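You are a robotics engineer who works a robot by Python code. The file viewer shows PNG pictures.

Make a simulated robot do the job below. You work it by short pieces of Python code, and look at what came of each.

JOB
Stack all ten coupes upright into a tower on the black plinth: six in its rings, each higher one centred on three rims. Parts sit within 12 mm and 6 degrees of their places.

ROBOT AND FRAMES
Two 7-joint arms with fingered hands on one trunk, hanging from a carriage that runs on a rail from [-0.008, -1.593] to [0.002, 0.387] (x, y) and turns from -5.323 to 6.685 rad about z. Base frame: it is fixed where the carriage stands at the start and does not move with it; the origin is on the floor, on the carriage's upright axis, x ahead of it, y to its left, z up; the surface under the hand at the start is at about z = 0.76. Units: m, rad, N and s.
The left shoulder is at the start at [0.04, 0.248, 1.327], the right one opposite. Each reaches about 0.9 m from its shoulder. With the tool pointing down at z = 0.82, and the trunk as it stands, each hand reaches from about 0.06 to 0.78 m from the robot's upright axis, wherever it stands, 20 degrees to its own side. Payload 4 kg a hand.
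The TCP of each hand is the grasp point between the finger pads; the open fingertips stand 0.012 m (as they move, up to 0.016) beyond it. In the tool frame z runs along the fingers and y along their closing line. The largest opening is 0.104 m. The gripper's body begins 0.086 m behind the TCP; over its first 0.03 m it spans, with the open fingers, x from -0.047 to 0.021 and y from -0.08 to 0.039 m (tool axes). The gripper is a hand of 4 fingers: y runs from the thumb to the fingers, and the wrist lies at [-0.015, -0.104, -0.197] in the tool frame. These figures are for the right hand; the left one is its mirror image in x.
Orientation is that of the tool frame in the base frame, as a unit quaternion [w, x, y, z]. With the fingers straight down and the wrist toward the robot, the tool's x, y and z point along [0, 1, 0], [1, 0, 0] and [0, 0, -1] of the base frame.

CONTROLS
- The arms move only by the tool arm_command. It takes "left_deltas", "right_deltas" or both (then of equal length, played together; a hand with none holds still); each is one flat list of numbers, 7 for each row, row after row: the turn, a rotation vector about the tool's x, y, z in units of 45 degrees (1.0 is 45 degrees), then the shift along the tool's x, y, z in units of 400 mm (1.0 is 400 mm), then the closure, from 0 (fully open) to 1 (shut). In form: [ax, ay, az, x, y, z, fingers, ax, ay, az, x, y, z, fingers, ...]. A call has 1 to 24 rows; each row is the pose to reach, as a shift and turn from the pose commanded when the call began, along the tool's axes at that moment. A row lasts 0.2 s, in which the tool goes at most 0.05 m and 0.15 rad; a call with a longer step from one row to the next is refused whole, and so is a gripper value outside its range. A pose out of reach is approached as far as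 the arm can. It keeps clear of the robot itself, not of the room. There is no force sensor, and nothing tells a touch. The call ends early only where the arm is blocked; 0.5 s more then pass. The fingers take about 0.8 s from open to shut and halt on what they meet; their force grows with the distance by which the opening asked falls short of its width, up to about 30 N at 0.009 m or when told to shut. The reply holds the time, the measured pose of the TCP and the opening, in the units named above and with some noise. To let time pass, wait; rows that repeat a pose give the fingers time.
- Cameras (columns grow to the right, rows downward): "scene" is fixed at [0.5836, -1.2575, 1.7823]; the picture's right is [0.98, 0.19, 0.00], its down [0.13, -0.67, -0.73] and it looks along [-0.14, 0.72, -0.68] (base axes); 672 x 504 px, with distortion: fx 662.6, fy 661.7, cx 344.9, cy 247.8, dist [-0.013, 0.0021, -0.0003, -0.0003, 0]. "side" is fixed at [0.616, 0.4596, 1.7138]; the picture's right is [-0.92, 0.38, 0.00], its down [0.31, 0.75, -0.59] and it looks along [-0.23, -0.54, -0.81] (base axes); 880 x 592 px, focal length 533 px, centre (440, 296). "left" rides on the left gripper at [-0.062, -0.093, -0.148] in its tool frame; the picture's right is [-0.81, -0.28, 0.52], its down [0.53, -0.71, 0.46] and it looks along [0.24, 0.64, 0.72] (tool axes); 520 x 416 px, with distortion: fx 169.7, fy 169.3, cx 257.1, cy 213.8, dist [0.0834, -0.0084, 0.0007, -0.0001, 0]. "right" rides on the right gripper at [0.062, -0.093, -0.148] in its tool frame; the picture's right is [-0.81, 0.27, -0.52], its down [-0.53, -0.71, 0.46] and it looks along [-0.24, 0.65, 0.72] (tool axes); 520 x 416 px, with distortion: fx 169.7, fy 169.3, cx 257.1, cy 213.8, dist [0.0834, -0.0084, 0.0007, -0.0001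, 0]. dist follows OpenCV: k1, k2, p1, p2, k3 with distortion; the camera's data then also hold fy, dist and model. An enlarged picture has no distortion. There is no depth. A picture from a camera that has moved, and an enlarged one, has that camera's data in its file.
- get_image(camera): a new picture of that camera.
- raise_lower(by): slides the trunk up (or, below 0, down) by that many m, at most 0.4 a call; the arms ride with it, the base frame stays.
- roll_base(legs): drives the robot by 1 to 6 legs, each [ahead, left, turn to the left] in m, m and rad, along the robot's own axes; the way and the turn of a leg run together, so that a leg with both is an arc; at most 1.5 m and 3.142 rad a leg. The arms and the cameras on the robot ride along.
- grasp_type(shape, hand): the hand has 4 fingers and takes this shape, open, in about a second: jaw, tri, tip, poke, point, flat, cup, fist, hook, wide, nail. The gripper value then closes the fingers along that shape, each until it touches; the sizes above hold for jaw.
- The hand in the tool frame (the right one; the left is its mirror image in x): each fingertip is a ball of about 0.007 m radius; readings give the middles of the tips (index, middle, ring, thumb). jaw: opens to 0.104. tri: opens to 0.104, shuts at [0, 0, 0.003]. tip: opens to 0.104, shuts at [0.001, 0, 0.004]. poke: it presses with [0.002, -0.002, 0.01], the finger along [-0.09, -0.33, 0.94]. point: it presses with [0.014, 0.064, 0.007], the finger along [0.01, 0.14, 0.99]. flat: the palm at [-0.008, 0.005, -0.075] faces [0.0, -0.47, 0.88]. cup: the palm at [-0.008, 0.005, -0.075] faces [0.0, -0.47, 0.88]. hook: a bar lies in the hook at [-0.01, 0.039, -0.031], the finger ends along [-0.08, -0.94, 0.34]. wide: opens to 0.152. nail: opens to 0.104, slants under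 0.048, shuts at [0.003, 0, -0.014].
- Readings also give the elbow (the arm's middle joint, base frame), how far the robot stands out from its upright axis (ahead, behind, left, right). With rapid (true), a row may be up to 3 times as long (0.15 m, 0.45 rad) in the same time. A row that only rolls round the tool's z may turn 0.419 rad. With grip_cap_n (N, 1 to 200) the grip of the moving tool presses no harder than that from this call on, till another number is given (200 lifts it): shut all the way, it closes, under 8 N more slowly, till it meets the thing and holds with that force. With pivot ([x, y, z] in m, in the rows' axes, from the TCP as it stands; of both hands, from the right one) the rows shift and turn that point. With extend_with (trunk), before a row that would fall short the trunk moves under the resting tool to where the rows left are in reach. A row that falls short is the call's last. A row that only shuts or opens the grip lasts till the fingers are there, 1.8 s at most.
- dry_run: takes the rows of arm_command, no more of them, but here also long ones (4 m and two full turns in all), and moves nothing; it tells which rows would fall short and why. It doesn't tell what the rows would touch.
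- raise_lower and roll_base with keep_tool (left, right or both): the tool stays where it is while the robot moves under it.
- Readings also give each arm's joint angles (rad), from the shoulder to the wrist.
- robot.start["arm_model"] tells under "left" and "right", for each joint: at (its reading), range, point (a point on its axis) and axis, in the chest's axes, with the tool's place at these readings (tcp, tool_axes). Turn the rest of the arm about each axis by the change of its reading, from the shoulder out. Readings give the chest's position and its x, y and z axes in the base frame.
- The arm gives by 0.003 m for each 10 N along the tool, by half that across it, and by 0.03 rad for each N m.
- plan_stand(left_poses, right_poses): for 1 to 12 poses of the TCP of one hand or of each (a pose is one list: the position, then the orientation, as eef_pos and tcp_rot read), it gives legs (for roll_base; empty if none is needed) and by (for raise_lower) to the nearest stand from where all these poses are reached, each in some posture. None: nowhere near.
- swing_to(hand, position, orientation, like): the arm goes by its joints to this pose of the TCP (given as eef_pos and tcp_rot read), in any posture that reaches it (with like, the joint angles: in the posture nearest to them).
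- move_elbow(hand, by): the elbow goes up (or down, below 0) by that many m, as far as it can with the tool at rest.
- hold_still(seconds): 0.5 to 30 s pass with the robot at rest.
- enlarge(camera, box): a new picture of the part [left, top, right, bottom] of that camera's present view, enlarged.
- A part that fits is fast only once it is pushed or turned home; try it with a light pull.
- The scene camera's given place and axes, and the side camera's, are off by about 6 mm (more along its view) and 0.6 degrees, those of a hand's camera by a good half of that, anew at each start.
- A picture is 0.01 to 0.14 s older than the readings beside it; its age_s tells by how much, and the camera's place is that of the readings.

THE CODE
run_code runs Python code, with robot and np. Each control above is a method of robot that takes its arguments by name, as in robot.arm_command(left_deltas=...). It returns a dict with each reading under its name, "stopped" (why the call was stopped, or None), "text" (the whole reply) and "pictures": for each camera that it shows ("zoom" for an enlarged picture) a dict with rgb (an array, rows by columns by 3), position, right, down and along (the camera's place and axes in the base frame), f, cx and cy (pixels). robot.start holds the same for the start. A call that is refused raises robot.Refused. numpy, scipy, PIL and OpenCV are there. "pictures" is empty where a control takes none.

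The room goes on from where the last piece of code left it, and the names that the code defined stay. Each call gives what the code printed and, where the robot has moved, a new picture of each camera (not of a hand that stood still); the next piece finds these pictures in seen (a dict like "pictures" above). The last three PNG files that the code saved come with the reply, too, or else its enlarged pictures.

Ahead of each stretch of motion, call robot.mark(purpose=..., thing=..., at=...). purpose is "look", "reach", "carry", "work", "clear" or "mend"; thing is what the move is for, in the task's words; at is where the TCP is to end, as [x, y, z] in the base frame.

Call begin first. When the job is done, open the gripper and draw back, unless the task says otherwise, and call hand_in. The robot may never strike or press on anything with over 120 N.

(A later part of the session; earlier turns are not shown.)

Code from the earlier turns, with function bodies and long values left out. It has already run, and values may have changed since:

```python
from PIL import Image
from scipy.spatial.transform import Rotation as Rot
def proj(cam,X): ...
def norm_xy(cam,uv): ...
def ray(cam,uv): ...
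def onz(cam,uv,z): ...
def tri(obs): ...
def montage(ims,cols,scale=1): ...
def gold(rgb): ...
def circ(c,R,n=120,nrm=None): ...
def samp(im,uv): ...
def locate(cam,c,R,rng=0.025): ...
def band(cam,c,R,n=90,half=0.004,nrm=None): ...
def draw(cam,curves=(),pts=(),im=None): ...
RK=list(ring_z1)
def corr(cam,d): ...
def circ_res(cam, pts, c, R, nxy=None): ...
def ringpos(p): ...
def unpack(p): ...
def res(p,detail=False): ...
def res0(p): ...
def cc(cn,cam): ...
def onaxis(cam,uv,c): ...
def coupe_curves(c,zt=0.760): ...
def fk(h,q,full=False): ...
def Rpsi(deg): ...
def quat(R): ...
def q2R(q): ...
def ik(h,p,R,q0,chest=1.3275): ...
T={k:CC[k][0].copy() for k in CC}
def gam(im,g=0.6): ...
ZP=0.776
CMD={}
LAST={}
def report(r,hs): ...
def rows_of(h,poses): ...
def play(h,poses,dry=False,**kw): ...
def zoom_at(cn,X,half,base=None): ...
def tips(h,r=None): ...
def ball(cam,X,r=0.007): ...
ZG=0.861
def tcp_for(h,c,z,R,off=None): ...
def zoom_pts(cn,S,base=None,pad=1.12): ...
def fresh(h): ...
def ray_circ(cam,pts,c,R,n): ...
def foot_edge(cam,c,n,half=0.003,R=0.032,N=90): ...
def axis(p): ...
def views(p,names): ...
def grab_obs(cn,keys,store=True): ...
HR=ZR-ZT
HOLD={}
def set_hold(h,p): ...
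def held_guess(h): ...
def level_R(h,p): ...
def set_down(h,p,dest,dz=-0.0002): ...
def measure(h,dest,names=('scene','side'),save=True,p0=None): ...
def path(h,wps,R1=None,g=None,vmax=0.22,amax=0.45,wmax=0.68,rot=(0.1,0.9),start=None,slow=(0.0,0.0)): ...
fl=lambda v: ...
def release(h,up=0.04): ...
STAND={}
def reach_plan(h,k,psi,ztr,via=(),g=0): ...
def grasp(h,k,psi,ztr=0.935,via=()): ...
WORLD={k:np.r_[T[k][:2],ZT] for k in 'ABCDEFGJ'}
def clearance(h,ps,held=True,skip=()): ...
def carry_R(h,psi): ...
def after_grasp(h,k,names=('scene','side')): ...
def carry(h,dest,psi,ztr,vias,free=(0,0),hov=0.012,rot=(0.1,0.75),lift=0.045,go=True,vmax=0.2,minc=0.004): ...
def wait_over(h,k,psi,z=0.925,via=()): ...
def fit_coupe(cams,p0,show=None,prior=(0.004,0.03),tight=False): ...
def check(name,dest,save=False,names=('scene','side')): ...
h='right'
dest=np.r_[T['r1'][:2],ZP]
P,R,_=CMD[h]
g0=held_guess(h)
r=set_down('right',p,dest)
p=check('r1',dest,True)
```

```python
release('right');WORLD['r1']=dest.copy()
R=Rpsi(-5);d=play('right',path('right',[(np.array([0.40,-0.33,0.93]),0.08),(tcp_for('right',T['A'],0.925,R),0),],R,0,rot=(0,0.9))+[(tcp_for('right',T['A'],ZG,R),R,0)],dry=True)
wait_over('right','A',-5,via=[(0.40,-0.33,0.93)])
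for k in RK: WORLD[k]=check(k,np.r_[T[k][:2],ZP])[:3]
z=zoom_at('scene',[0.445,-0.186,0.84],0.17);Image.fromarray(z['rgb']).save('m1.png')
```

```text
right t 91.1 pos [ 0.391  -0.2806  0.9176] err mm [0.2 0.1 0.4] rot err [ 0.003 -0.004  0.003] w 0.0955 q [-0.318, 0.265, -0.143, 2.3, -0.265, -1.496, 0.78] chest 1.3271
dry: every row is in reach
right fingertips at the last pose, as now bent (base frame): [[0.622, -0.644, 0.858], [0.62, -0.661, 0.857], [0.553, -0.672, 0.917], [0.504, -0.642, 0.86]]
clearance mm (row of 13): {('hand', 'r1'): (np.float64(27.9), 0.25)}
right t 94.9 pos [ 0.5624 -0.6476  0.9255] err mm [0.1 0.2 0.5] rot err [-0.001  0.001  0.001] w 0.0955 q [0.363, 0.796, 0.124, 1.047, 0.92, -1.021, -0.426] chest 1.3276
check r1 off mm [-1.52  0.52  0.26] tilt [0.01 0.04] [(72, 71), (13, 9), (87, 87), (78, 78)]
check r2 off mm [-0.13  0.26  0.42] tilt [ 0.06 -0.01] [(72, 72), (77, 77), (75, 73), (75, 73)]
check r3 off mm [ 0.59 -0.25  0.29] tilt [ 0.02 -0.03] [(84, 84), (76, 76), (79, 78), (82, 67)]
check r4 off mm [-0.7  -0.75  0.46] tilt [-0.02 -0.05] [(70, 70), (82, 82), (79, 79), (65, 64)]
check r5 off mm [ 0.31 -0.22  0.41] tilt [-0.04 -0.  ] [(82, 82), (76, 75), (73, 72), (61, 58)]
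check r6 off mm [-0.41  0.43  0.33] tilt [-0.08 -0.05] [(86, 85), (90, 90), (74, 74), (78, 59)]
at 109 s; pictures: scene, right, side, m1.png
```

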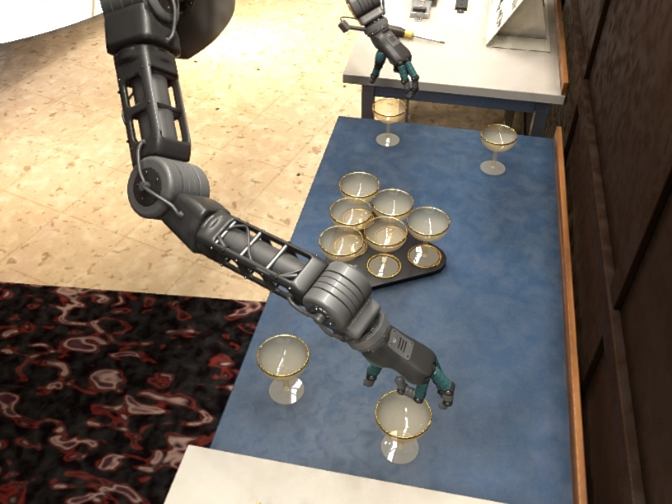

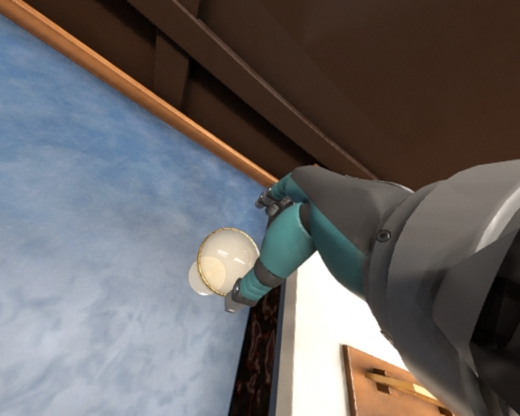

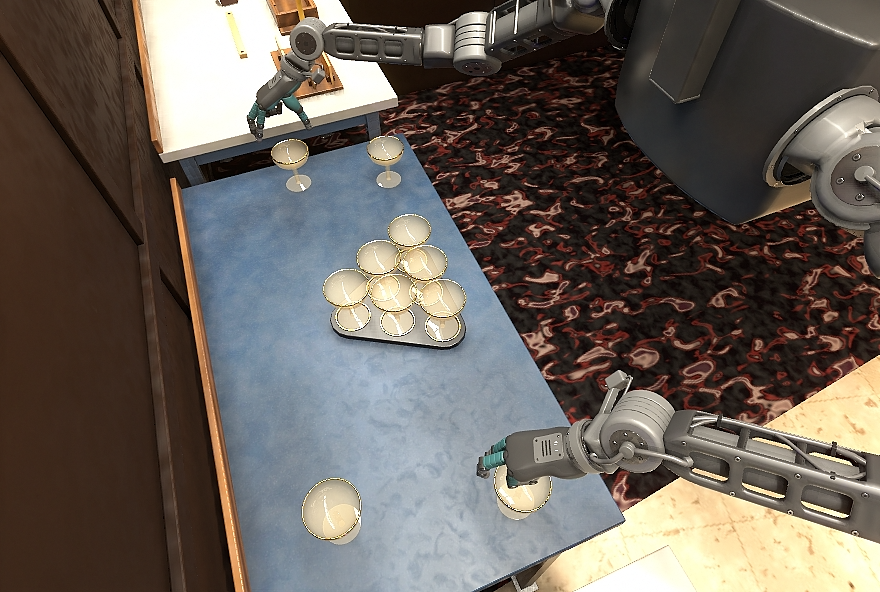

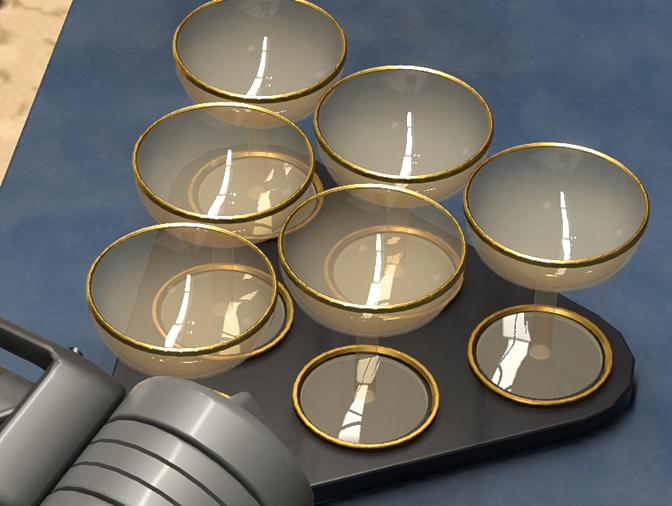

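```python
def grasp_below(h,k):
    R=CMD[h][1];goal=tcp_for(h,T[k],ZG,R)
    robot.mark(purpose='reach',thing='coupe',at=fl(goal))
    ps=path(h,[(goal,0)],R,0,vmax=0.12,amax=0.35,slow=(0,0.035))
    r=play(h,ps+[(goal,R,0),(goal,R,1)],grip_cap_n=7.5);print(r[h+'_fingertips']);return r
h='left';grasp_below(h,'J');p=after_grasp(h,'J')
ZS=0.8813
D2={'t1':np.r_[np.mean([WORLD[k][:2] for k in('r1','r2','r4')],0),ZS],'t2':np.r_[np.mean([WORLD[k][:2] for k in('r2','r3','r5')],0),ZS],'t3':np.r_[np.mean([WORLD[k][:2] for k in('r4','r5','r6')],0),ZS]}
print(D2);dest=D2['t2']
ps=carry(h,dest,-45,(0.93,1.018),[(0.412,0.04)],go=False,lift=0.05)
```

```text
left t 112.3 pos [0.4068 0.2706 0.8608] err mm [-0.3 -1.7 -0.2] rot err [ 0.001 -0.002  0.004] w 0.0859 q [0.552, 1.297, -1.295, 2.086, 0.429, -0.578, 0.833] chest 1.3273
[[-0.0093, 0.0509, 0.0041], [0.009, 0.0454, 0.0045], [0.0246, -0.0069, -0.0564], [-0.0001, -0.0564, 0.0037]]
foot off mm [-0.34  0.33 -0.1 ] tilt deg [-0.05 -0.15] [(52, 50), (90, 90), (37, 37), (61, 57)]
(array([ 0.0004, -0.0009,  0.1008]), array([-0.0028,  0.0003, -1.    ]))
{'t1': array([ 0.4161, -0.2333,  0.8813]), 't2': array([ 0.4177, -0.1386,  0.8813]), 't3': array([ 0.499 , -0.1866,  0.8813])}
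clearance mm (row of 17): {('glass', 'r3'): (np.float64(11.5), 17.0), ('glass', 'r5'): (np.float64(11.4), 17.0), ('glass', 'r2'): (np.float64(11.4), 17.0), ('glass', 'r4'): (np.float64(34.2), 17.0)}
dry: every row is in reach
left fingertips at the last pose, as now bent (base frame): [[0.445, -0.179, 1.018], [0.457, -0.165, 1.018], [0.434, -0.119, 1.088], [0.381, -0.102, 1.019]]
not moved
at 116 s; pictures: scene, left, side, m1.png
```

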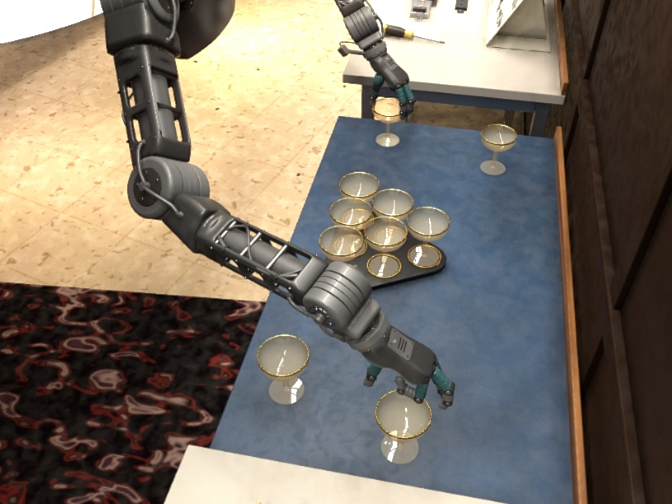

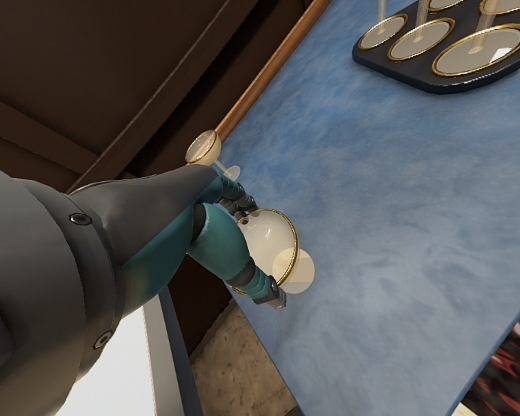

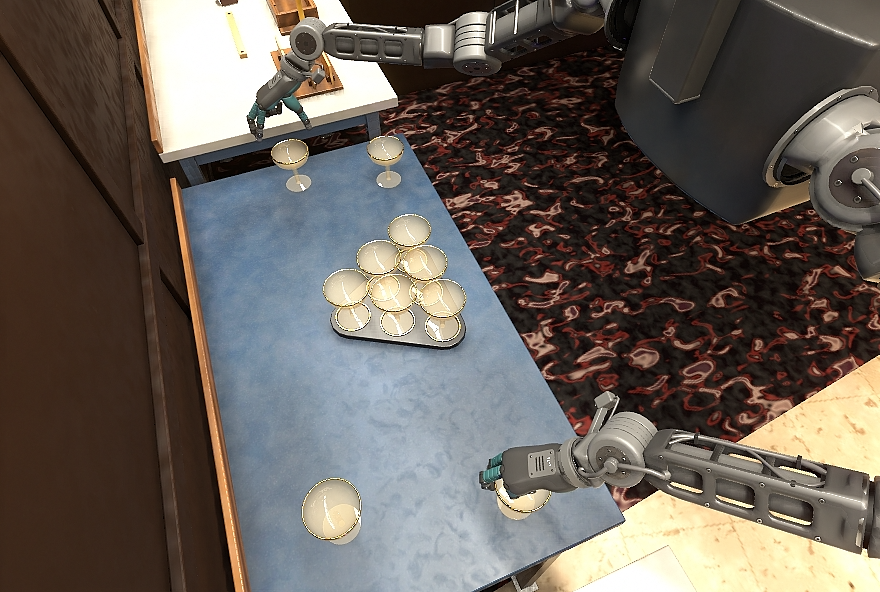

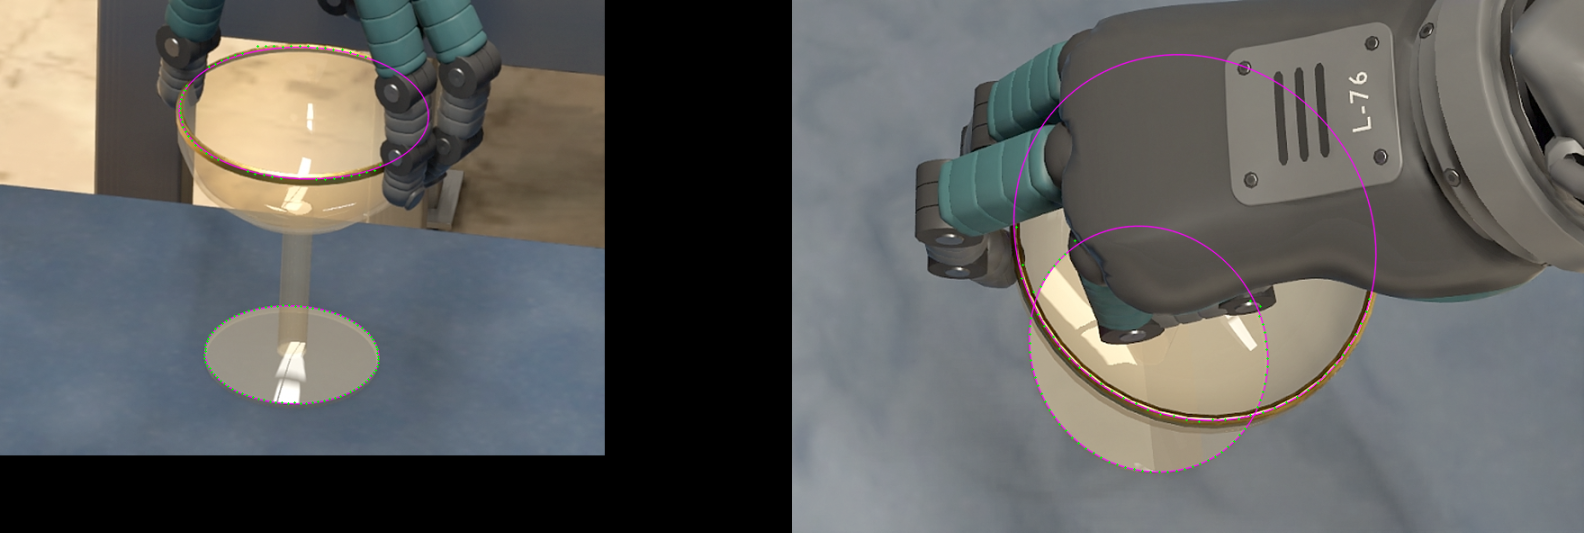

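```python
p=after_grasp(h,'J')
if np.linalg.norm(p[:2]-T['J'][:2])<0.005 and np.abs(p[3:]).max()<0.05:
    p=carry(h,dest,-45,(0.93,1.018),[(0.412,0.04)],lift=0.05)
```

```text
foot off mm [-1.44  0.77 -0.01] tilt deg [ 0.42 -0.1 ] [(53, 52), (78, 61), (40, 40), (59, 58)]
(array([ 0.0003, -0.0021,  0.1007]), array([ 0.0016,  0.0074, -1.    ]))
clearance mm (row of 17): {('glass', 'r3'): (np.float64(11.5), 17.0), ('glass', 'r5'): (np.float64(11.4), 17.0), ('glass', 'r2'): (np.float64(11.4), 17.0), ('glass', 'r4'): (np.float64(34.2), 17.0)}
dry: every row is in reach
left fingertips at the last pose, as now bent (base frame): [[0.445, -0.178, 1.018], [0.457, -0.166, 1.018], [0.433, -0.119, 1.088], [0.381, -0.103, 1.019]]
left t 124.9 pos [ 0.4194 -0.1401  0.9928] err mm [ 1.  -0.2 -1.2] rot err [-0.003  0.001 -0.001] w 0.0856 q [0.934, 0.225, -1.37, 1.843, 0.545, -1.258, 0.738] chest 1.3285
[[-0.0075, 0.045, 0.0044], [0.009, 0.0454, 0.0045], [0.0255, -0.0044, -0.0665], [0.0, -0.0541, 0.004]]
foot off mm [ 4.41  0.5  10.3 ] tilt deg [-1.32  0.91] [(40, 40), (82, 79), (43, 42), (70, 63)]
at 126 s; pictures: scene, left, side, m1.png
```

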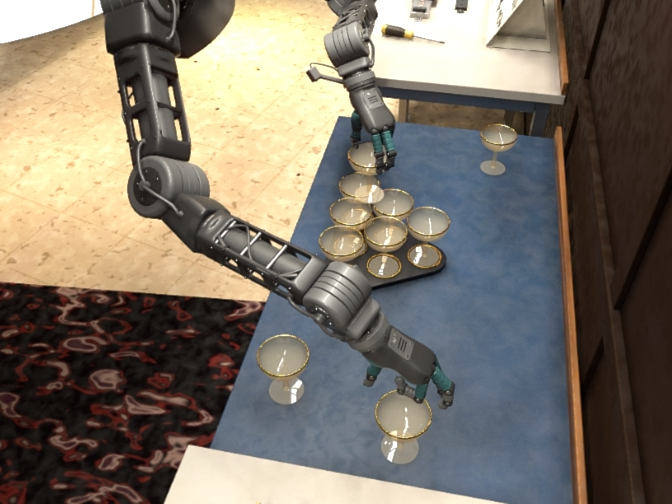

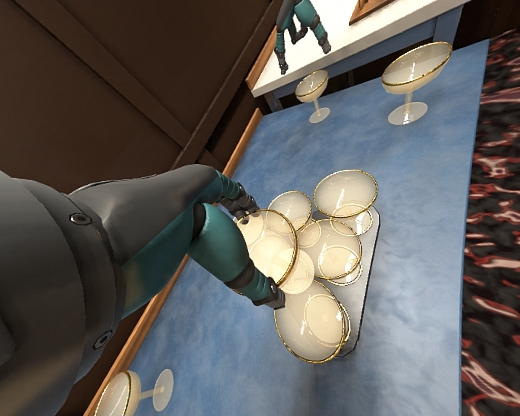

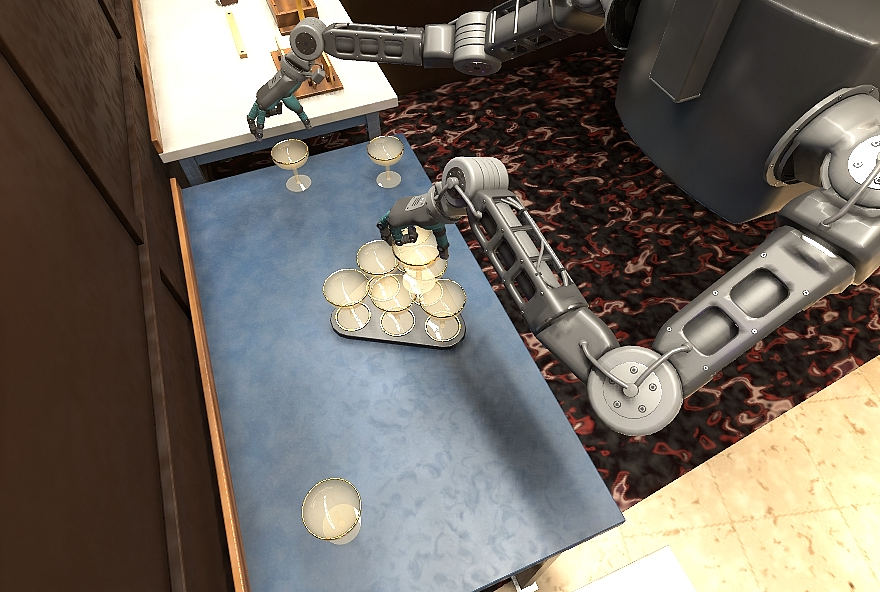

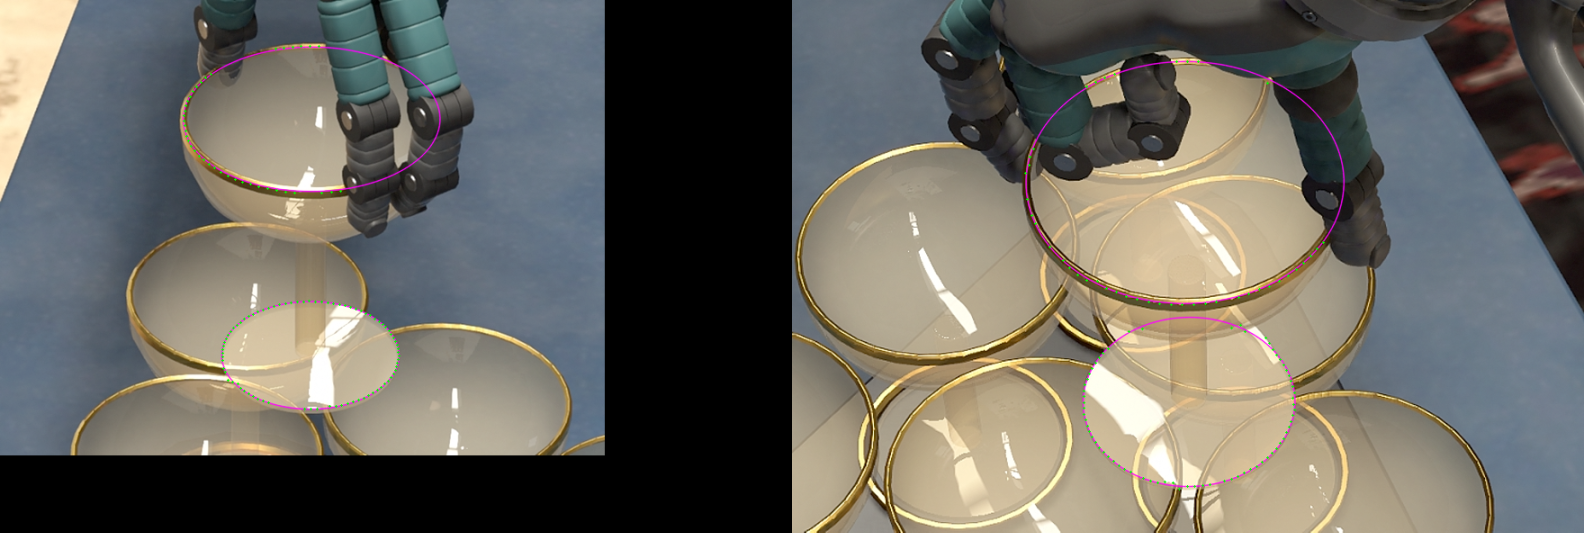

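```python
r=set_down('left',p,dest,dz=0.0)
p=measure('left',dest)
```

```text
left t 129.7 pos [ 0.4159 -0.1422  0.9839] err mm [-0.4 -0.2  0.2] rot err [-0.001 -0.001 -0.001] w 0.0863 q [0.929, 0.208, -1.377, 1.813, 0.557, -1.264, 0.733] chest 1.3285
foot off mm [-0.59  2.47  0.89] tilt deg [-0.11 -1.63] [(41, 41), (85, 80), (43, 42), (74, 69)]
at 131 s; pictures: scene, left, side, m1.png
```

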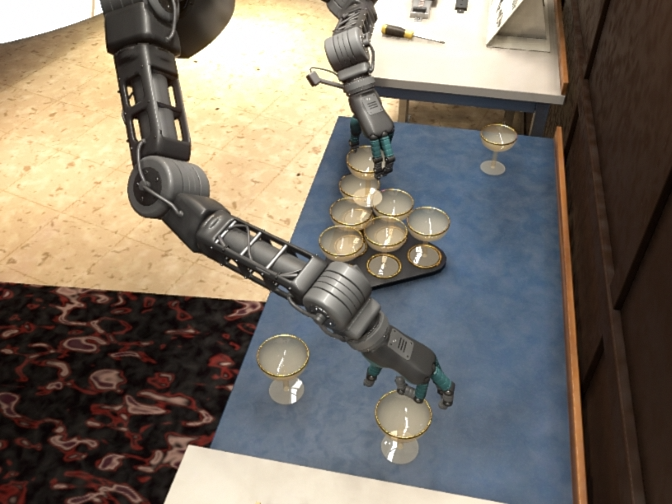

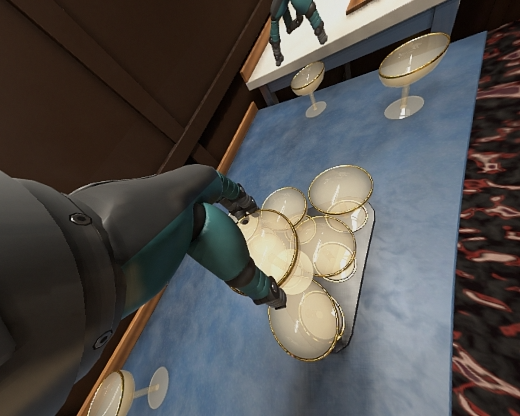

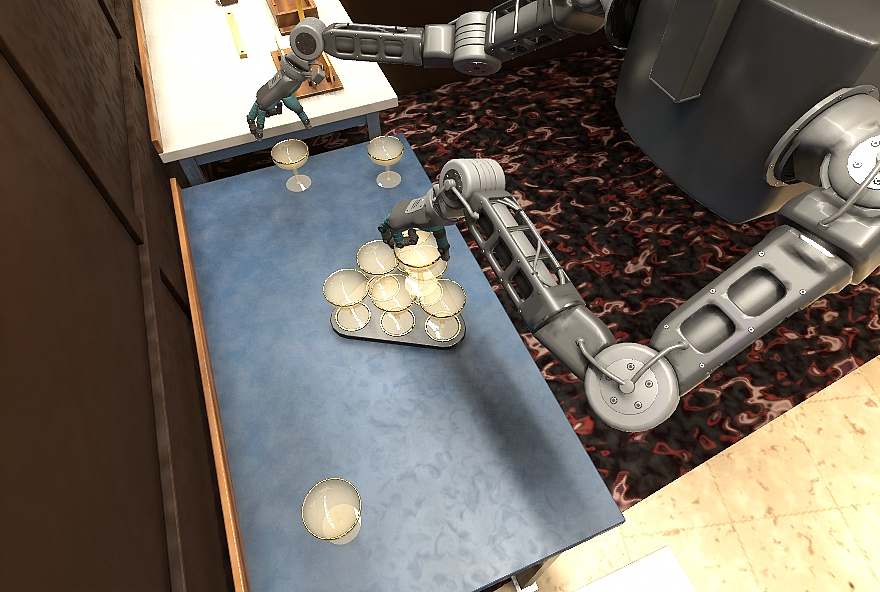

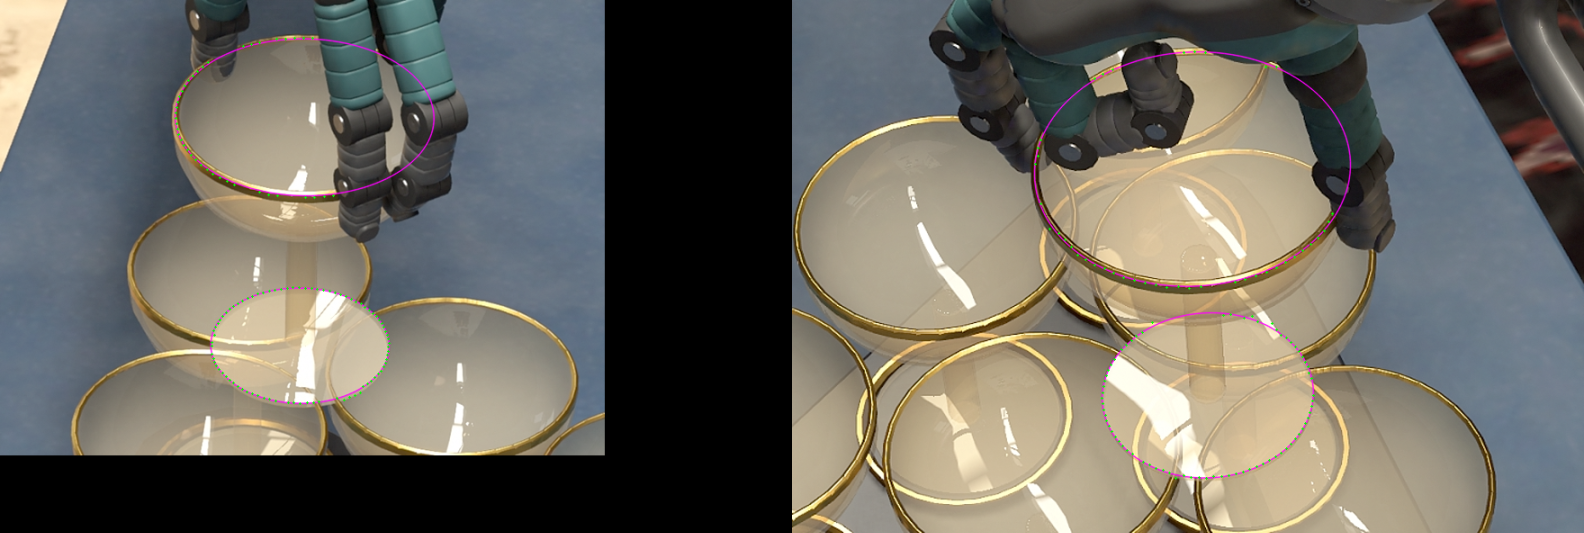

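```python
for i in range(2): p=measure('left',dest,p0=p,save=False)
for k in('r2','r3','r5'): check(k,np.r_[T[k][:2],ZP])
```

```text
foot off mm [-0.61  2.45  0.85] tilt deg [-0.03 -1.62] [(44, 44), (87, 83), (41, 41), (73, 68)]
foot off mm [-0.62  2.35  0.92] tilt deg [-0.06 -1.6 ] [(44, 43), (87, 83), (44, 44), (71, 67)]
check r2 off mm [-0.09  0.22  0.45] tilt [ 0.05 -0.14] [(68, 67), (80, 80), (29, 27), (73, 67)]
check r3 off mm [ 0.6  -0.27  0.31] tilt [-0.01 -0.01] [(50, 49), (76, 74), (68, 67), (82, 64)]
check r5 off mm [ 0.29 -0.23  0.42] tilt [-0.07 -0.02] [(69, 69), (77, 76), (65, 61), (63, 59)]
at 142 s; pictures: 239_zoom.png, 240_zoom.png, 241_zoom.png
```

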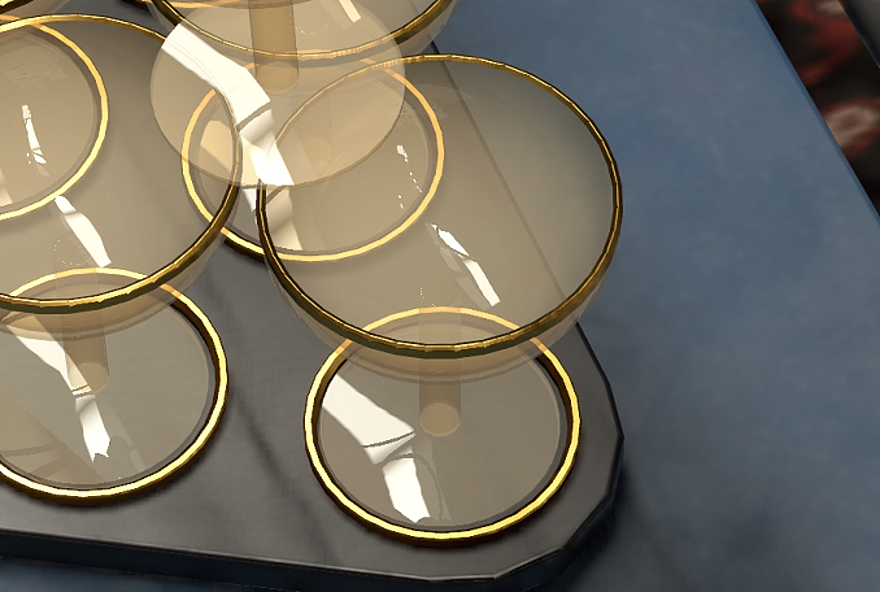

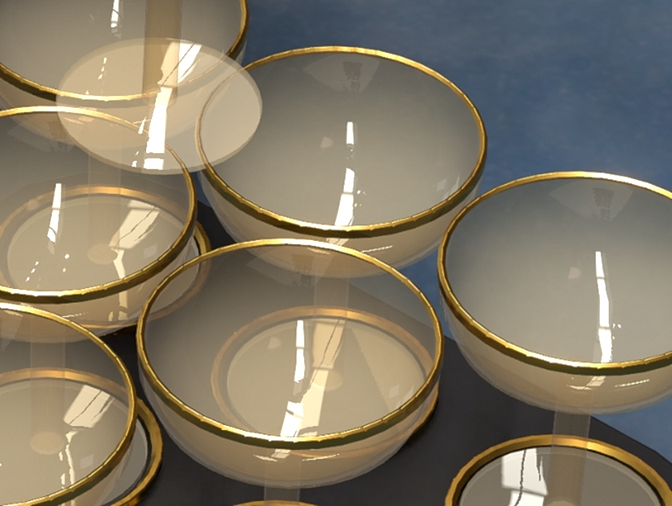

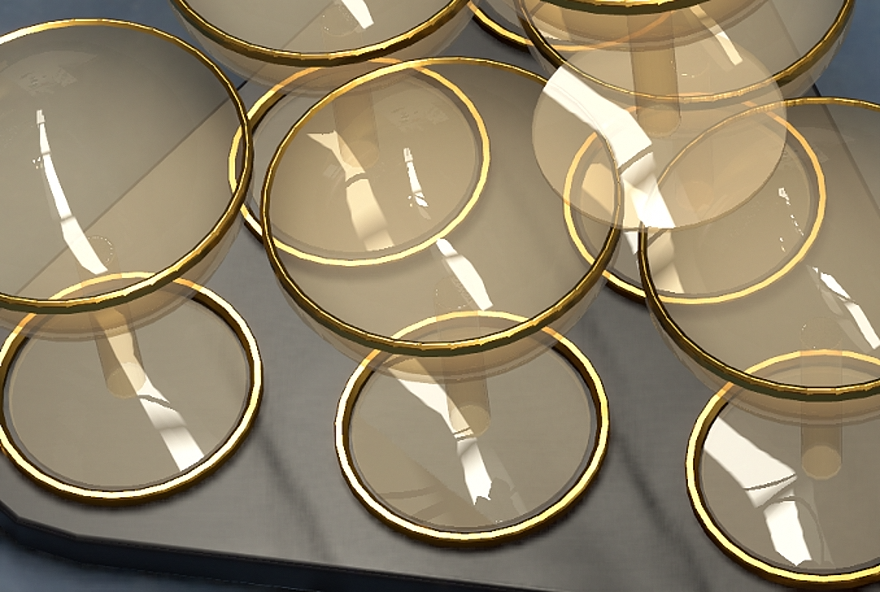

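```python
def ease_level(h,p,z):
    set_hold(h,p);R1=level_R(h,p);s,R0,g=CMD[h];rv=Rot.from_matrix(R1@R0.T).as_rotvec();ps=[]
    for a in (0.4,0.8,1):
        Ra=Rot.from_rotvec(rv*a).as_matrix()@R0;f=p[:3].copy();f[2]+=(z-p[2])*a
        ps.append((f-Ra@HOLD[h][0],Ra,g))
    return play(h,ps)
r=ease_level('left',p,ZS-0.0002);p=measure('left',dest)
```

```text
left t 145.1 pos [ 0.4181 -0.1399  0.9833] err mm [ 1.7 -0.7  0.6] rot err [ 0.003 -0.002  0.001] w 0.0871 q [0.916, 0.229, -1.37, 1.829, 0.553, -1.239, 0.733] chest 1.3285
foot off mm [0.11 2.43 0.14] tilt deg [-0.07  0.21] [(40, 40), (83, 78), (41, 41), (72, 69)]
at 147 s; pictures: scene, left, side, m1.png
```

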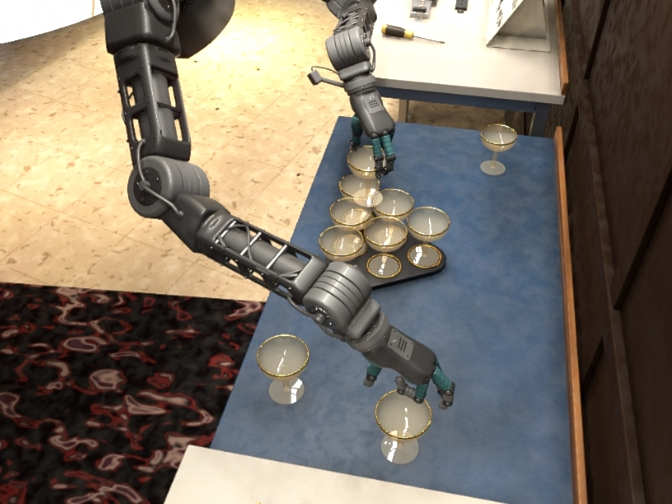

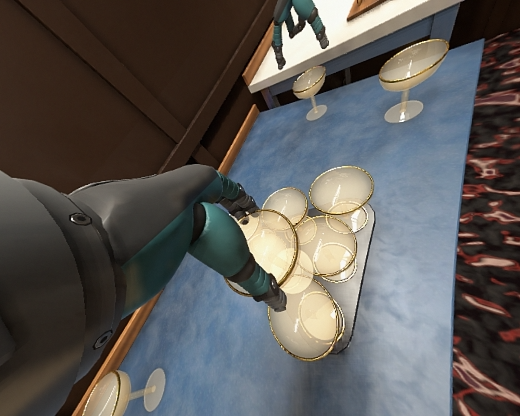

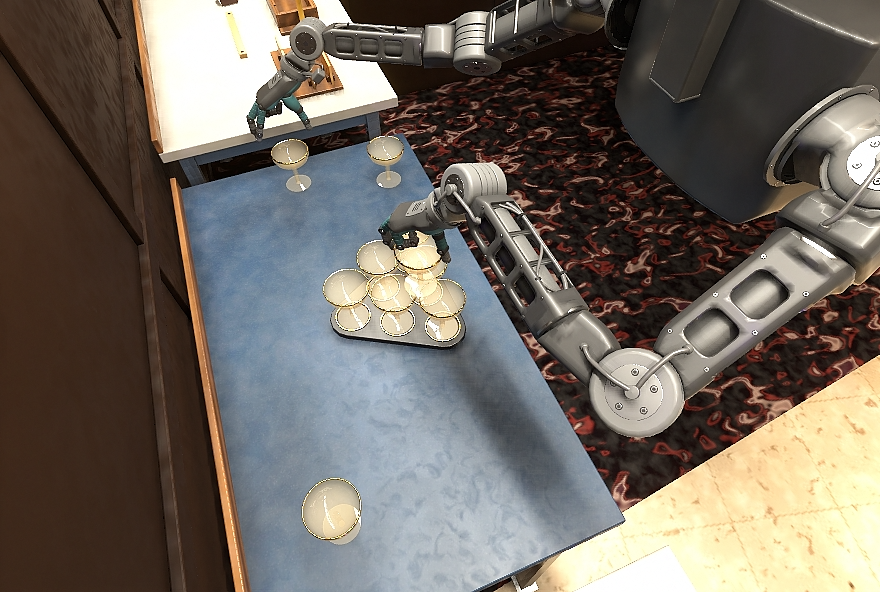

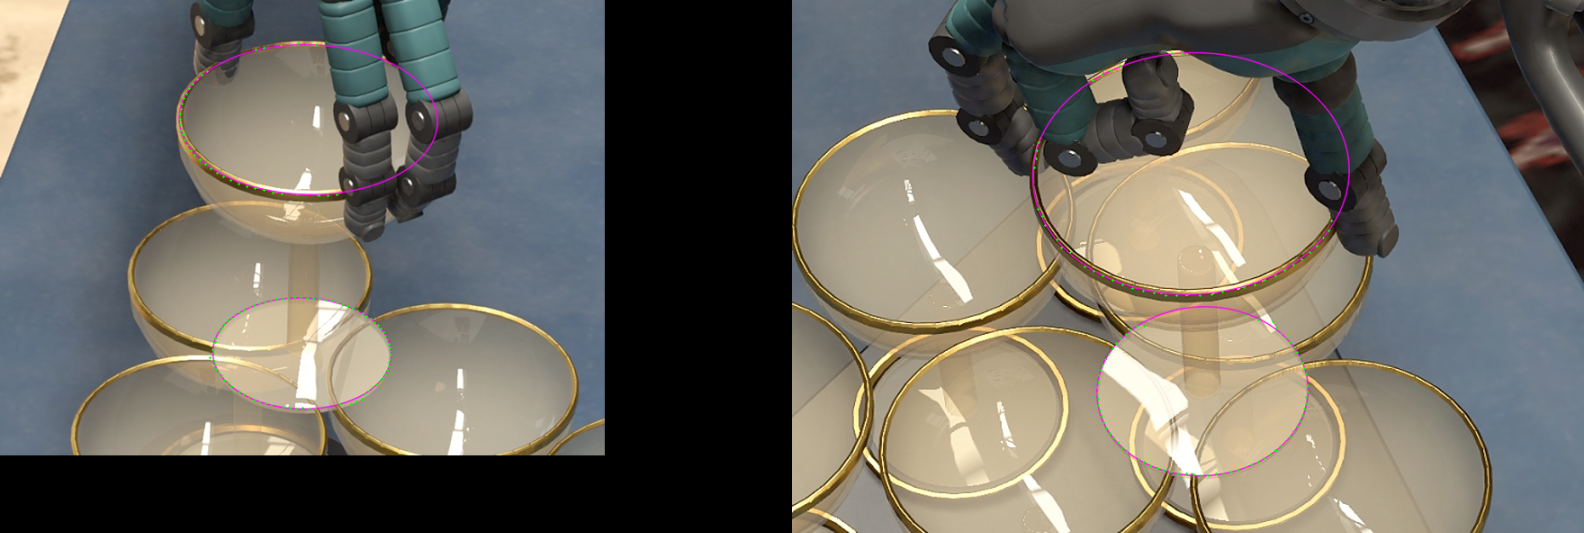

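```python
def release(h,up=0.04,p=None):
    P,R,_=CMD[h];sh=np.zeros(3)
    if p is not None:
        rim=p[:3]+axis(p)*HR;sh[:2]=np.clip(rim[:2]-np.array(LAST[h+'_eef_pos'][:2]),-0.003,0.003)
    goal=P+sh+[0,0,up]
    robot.mark(purpose='clear',thing='coupe',at=fl(goal))
    ps=[(P,R,0),(P+sh*0.7+[0,0,0.002],R,0)]+path(h,[(goal,0)],R,0,vmax=0.1,amax=0.3,start=(P+sh+[0,0,0.002],R,0))
    r=play(h,ps);print(r[h+'_fingertips']);return r
release('left',0.04,p);WORLD['t2']=check('t2',p[:3],True)[:3]
print(WORLD['t2']-dest)
if np.linalg.norm(WORLD['t2']-dest)<0.005 and np.abs(STAND['t2'][3:]).max()<0.02:
    wait_over('left','G',-20,via=[(0.50,-0.02,1.03)])
```

```text
left t 154.3 pos [ 0.4171 -0.1376  1.0238] err mm [ 1.  -1.4  1.1] rot err [ 0.003 -0.002  0.001] w 0.0977 q [0.977, 0.23, -1.332, 1.883, 0.621, -1.312, 0.74] chest 1.3273
[[-0.0092, 0.0573, 0.0032], [0.0083, 0.059, 0.0049], [0.0252, -0.0068, -0.056], [0.0003, -0.0591, 0.0019]]
check t2 off mm [-0.28  0.61 -0.05] tilt [0. 0.] [(64, 64), (87, 87), (75, 75), (70, 69)]
[-0.0002  0.003   0.0001]
clearance mm (row of 14): {('hand', 't2'): (np.float64(26.4), 0.25)}
left t 159.0 pos [0.6926 0.1944 0.924 ] err mm [-0.5 -1.1 -1. ] rot err [-0.003  0.    -0.002] w 0.0977 q [0.97, 0.56, -1.127, 1.176, 0.932, -0.826, 0.239] chest 1.3268
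at 159 s; pictures: scene, left, side, m1.png
```

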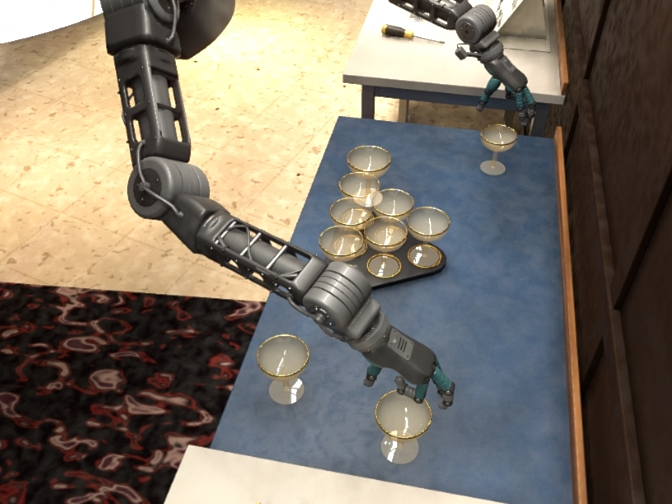

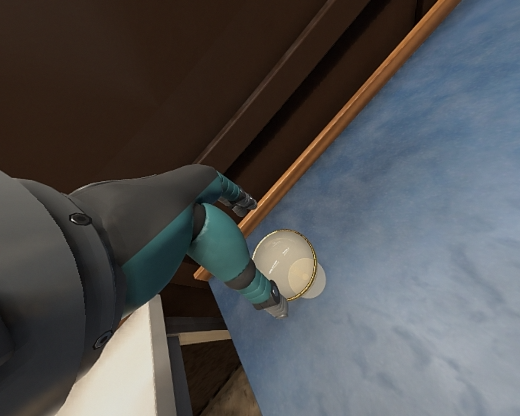

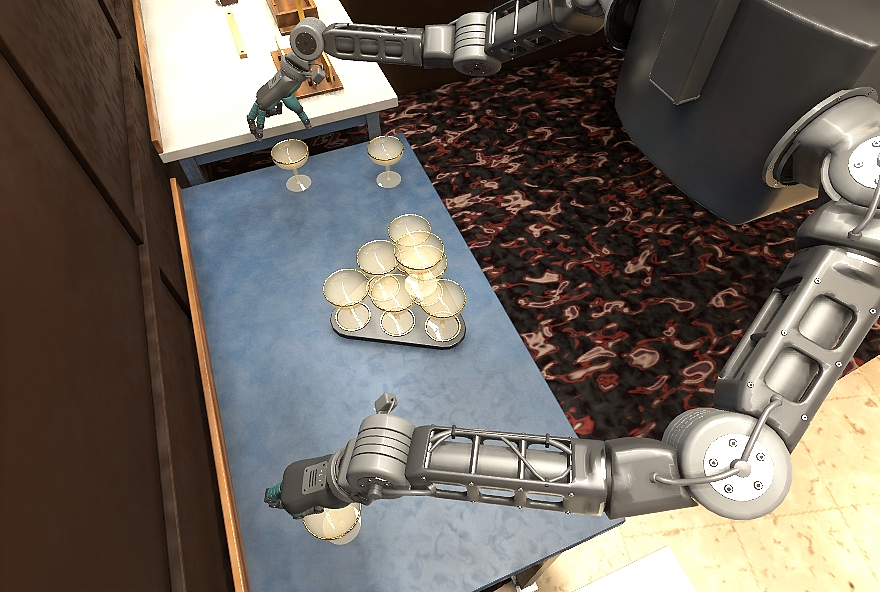

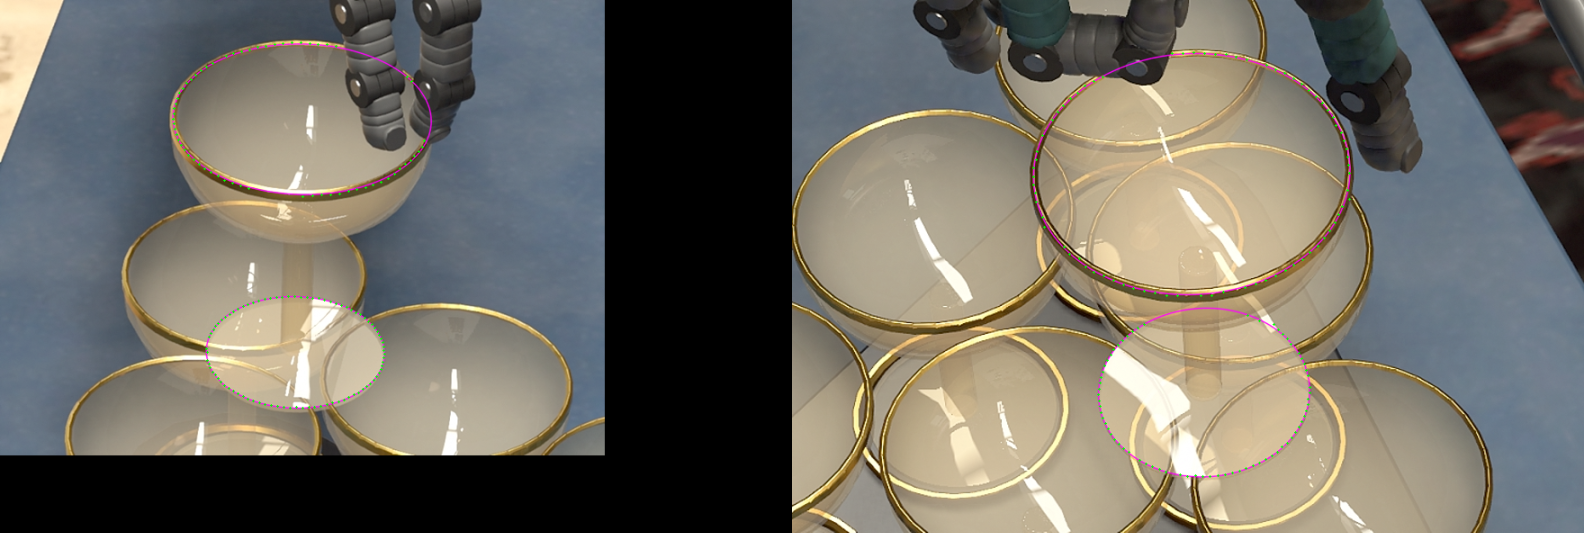

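```python
def grasp_below(h,k):
    R=CMD[h][1];goal=tcp_for(h,T[k],ZG,R)
    robot.mark(purpose='reach',thing='coupe',at=fl(goal))
    ps=path(h,[(goal,0)],R,0,vmax=0.12,amax=0.35,slow=(0,0.035))
    r=play(h,ps+[(goal,R,0),(goal,R,1),(goal,R,1)],grip_cap_n=8);print(r[h+'_fingertips']);return r
h='right';grasp_below(h,'A');p=after_grasp(h,'A')
dest=D2['t3']
ps=carry(h,dest,42,(0.93,1.018),[(0.528,-0.37)],go=False,lift=0.05,free=(0.0017,-0.001))
```

```text
right t 163.6 pos [ 0.5623 -0.6484  0.8602] err mm [ 0.  -0.6 -0.8] rot err [-0.003  0.003  0.001] w 0.0805 q [0.405, 0.731, 0.099, 0.866, 0.934, -0.895, -0.553] chest 1.3268
[[0.0096, 0.0495, 0.0041], [-0.0085, 0.0495, 0.0041], [-0.0244, -0.007, -0.0616], [0.0003, -0.0469, 0.0032]]
foot off mm [1.54 0.56 0.02] tilt deg [ 0.   -0.24] [(49, 49), (83, 83), (74, 74), (90, 64)]
(array([0.0005, 0.001 , 0.1007]), array([-0.0042,  0.0004, -1.    ]))
clearance mm (row of 18): {('glass', 'r4'): (np.float64(11.3), 18.0), ('glass', 'r6'): (np.float64(11.5), 18.0), ('glass', 'r5'): (np.float64(11.4), 18.0), ('glass', 't2'): (np.float64(8.4), 18.0)}
dry: every row is in reach
right fingertips at the last pose, as now bent (base frame): [[0.529, -0.148, 1.018], [0.542, -0.16, 1.018], [0.511, -0.209, 1.087], [0.463, -0.219, 1.019]]
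not moved
at 167 s; pictures: scene, right, side, m1.png
```

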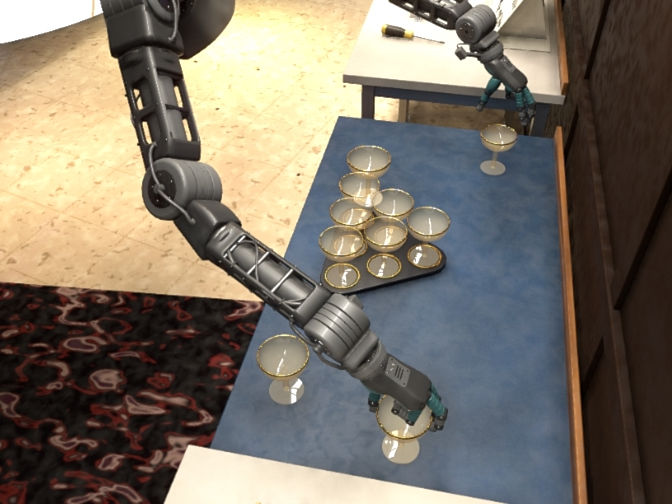

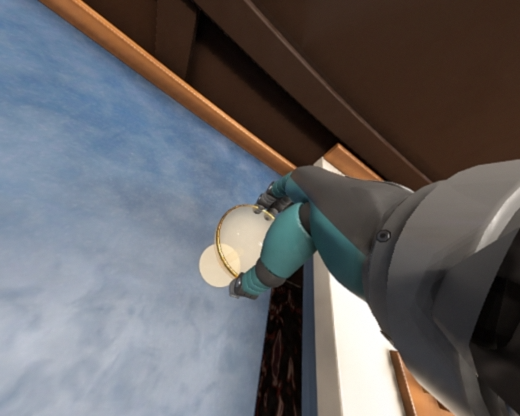

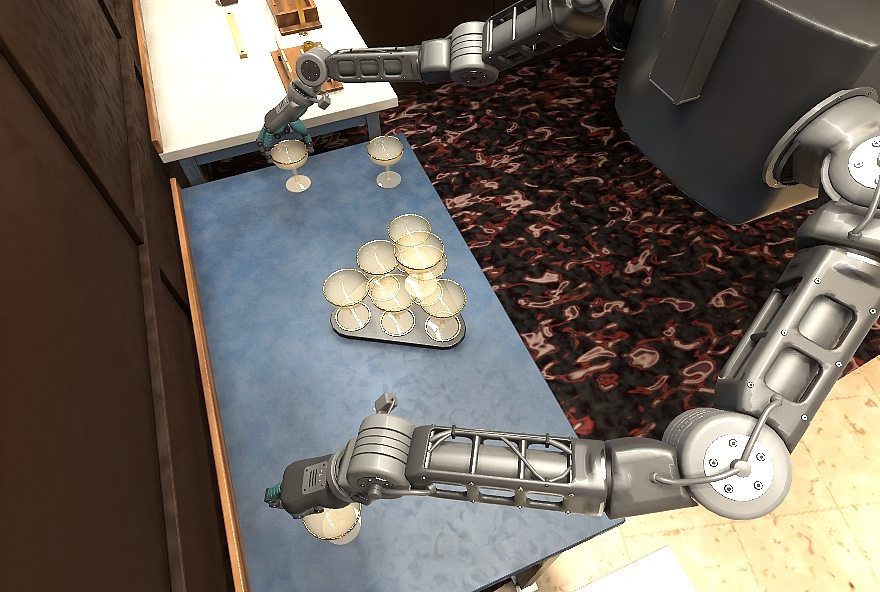

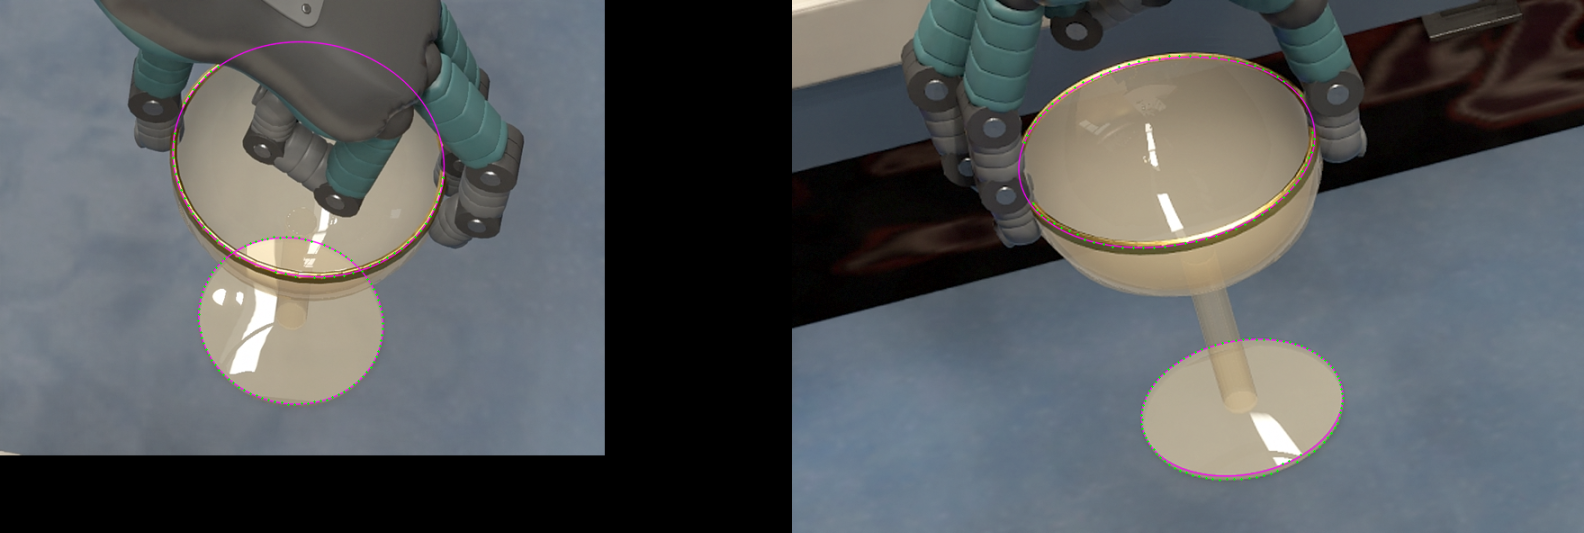

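```python
p=carry(h,dest,42,(0.93,1.018),[(0.528,-0.37)],lift=0.05,free=(0.0017,-0.001))
```

```text
clearance mm (row of 18): {('glass', 'r4'): (np.float64(11.3), 18.0), ('glass', 'r6'): (np.float64(11.5), 18.0), ('glass', 'r5'): (np.float64(11.4), 18.0), ('glass', 't2'): (np.float64(8.4), 18.0)}
dry: every row is in reach
right fingertips at the last pose, as now bent (base frame): [[0.529, -0.148, 1.018], [0.542, -0.16, 1.018], [0.511, -0.209, 1.087], [0.463, -0.219, 1.019]]
right t 173.3 pos [ 0.4991 -0.188   0.9939] err mm [-0.9  0.4 -0.1] rot err [ 0.001 -0.001 -0.005] w 0.0813 q [0.255, 0.595, -0.318, 2.012, 0.819, -1.349, -0.175] chest 1.3277
[[0.0096, 0.0495, 0.0041], [-0.0078, 0.0492, 0.0042], [-0.0255, -0.0044, -0.0659], [0.0003, -0.0469, 0.0032]]
foot off mm [ 1.79  0.77 11.04] tilt deg [ 0.71 -1.15] [(50, 50), (81, 70), (40, 38), (86, 70)]
at 175 s; pictures: scene, right, side, m1.png
```

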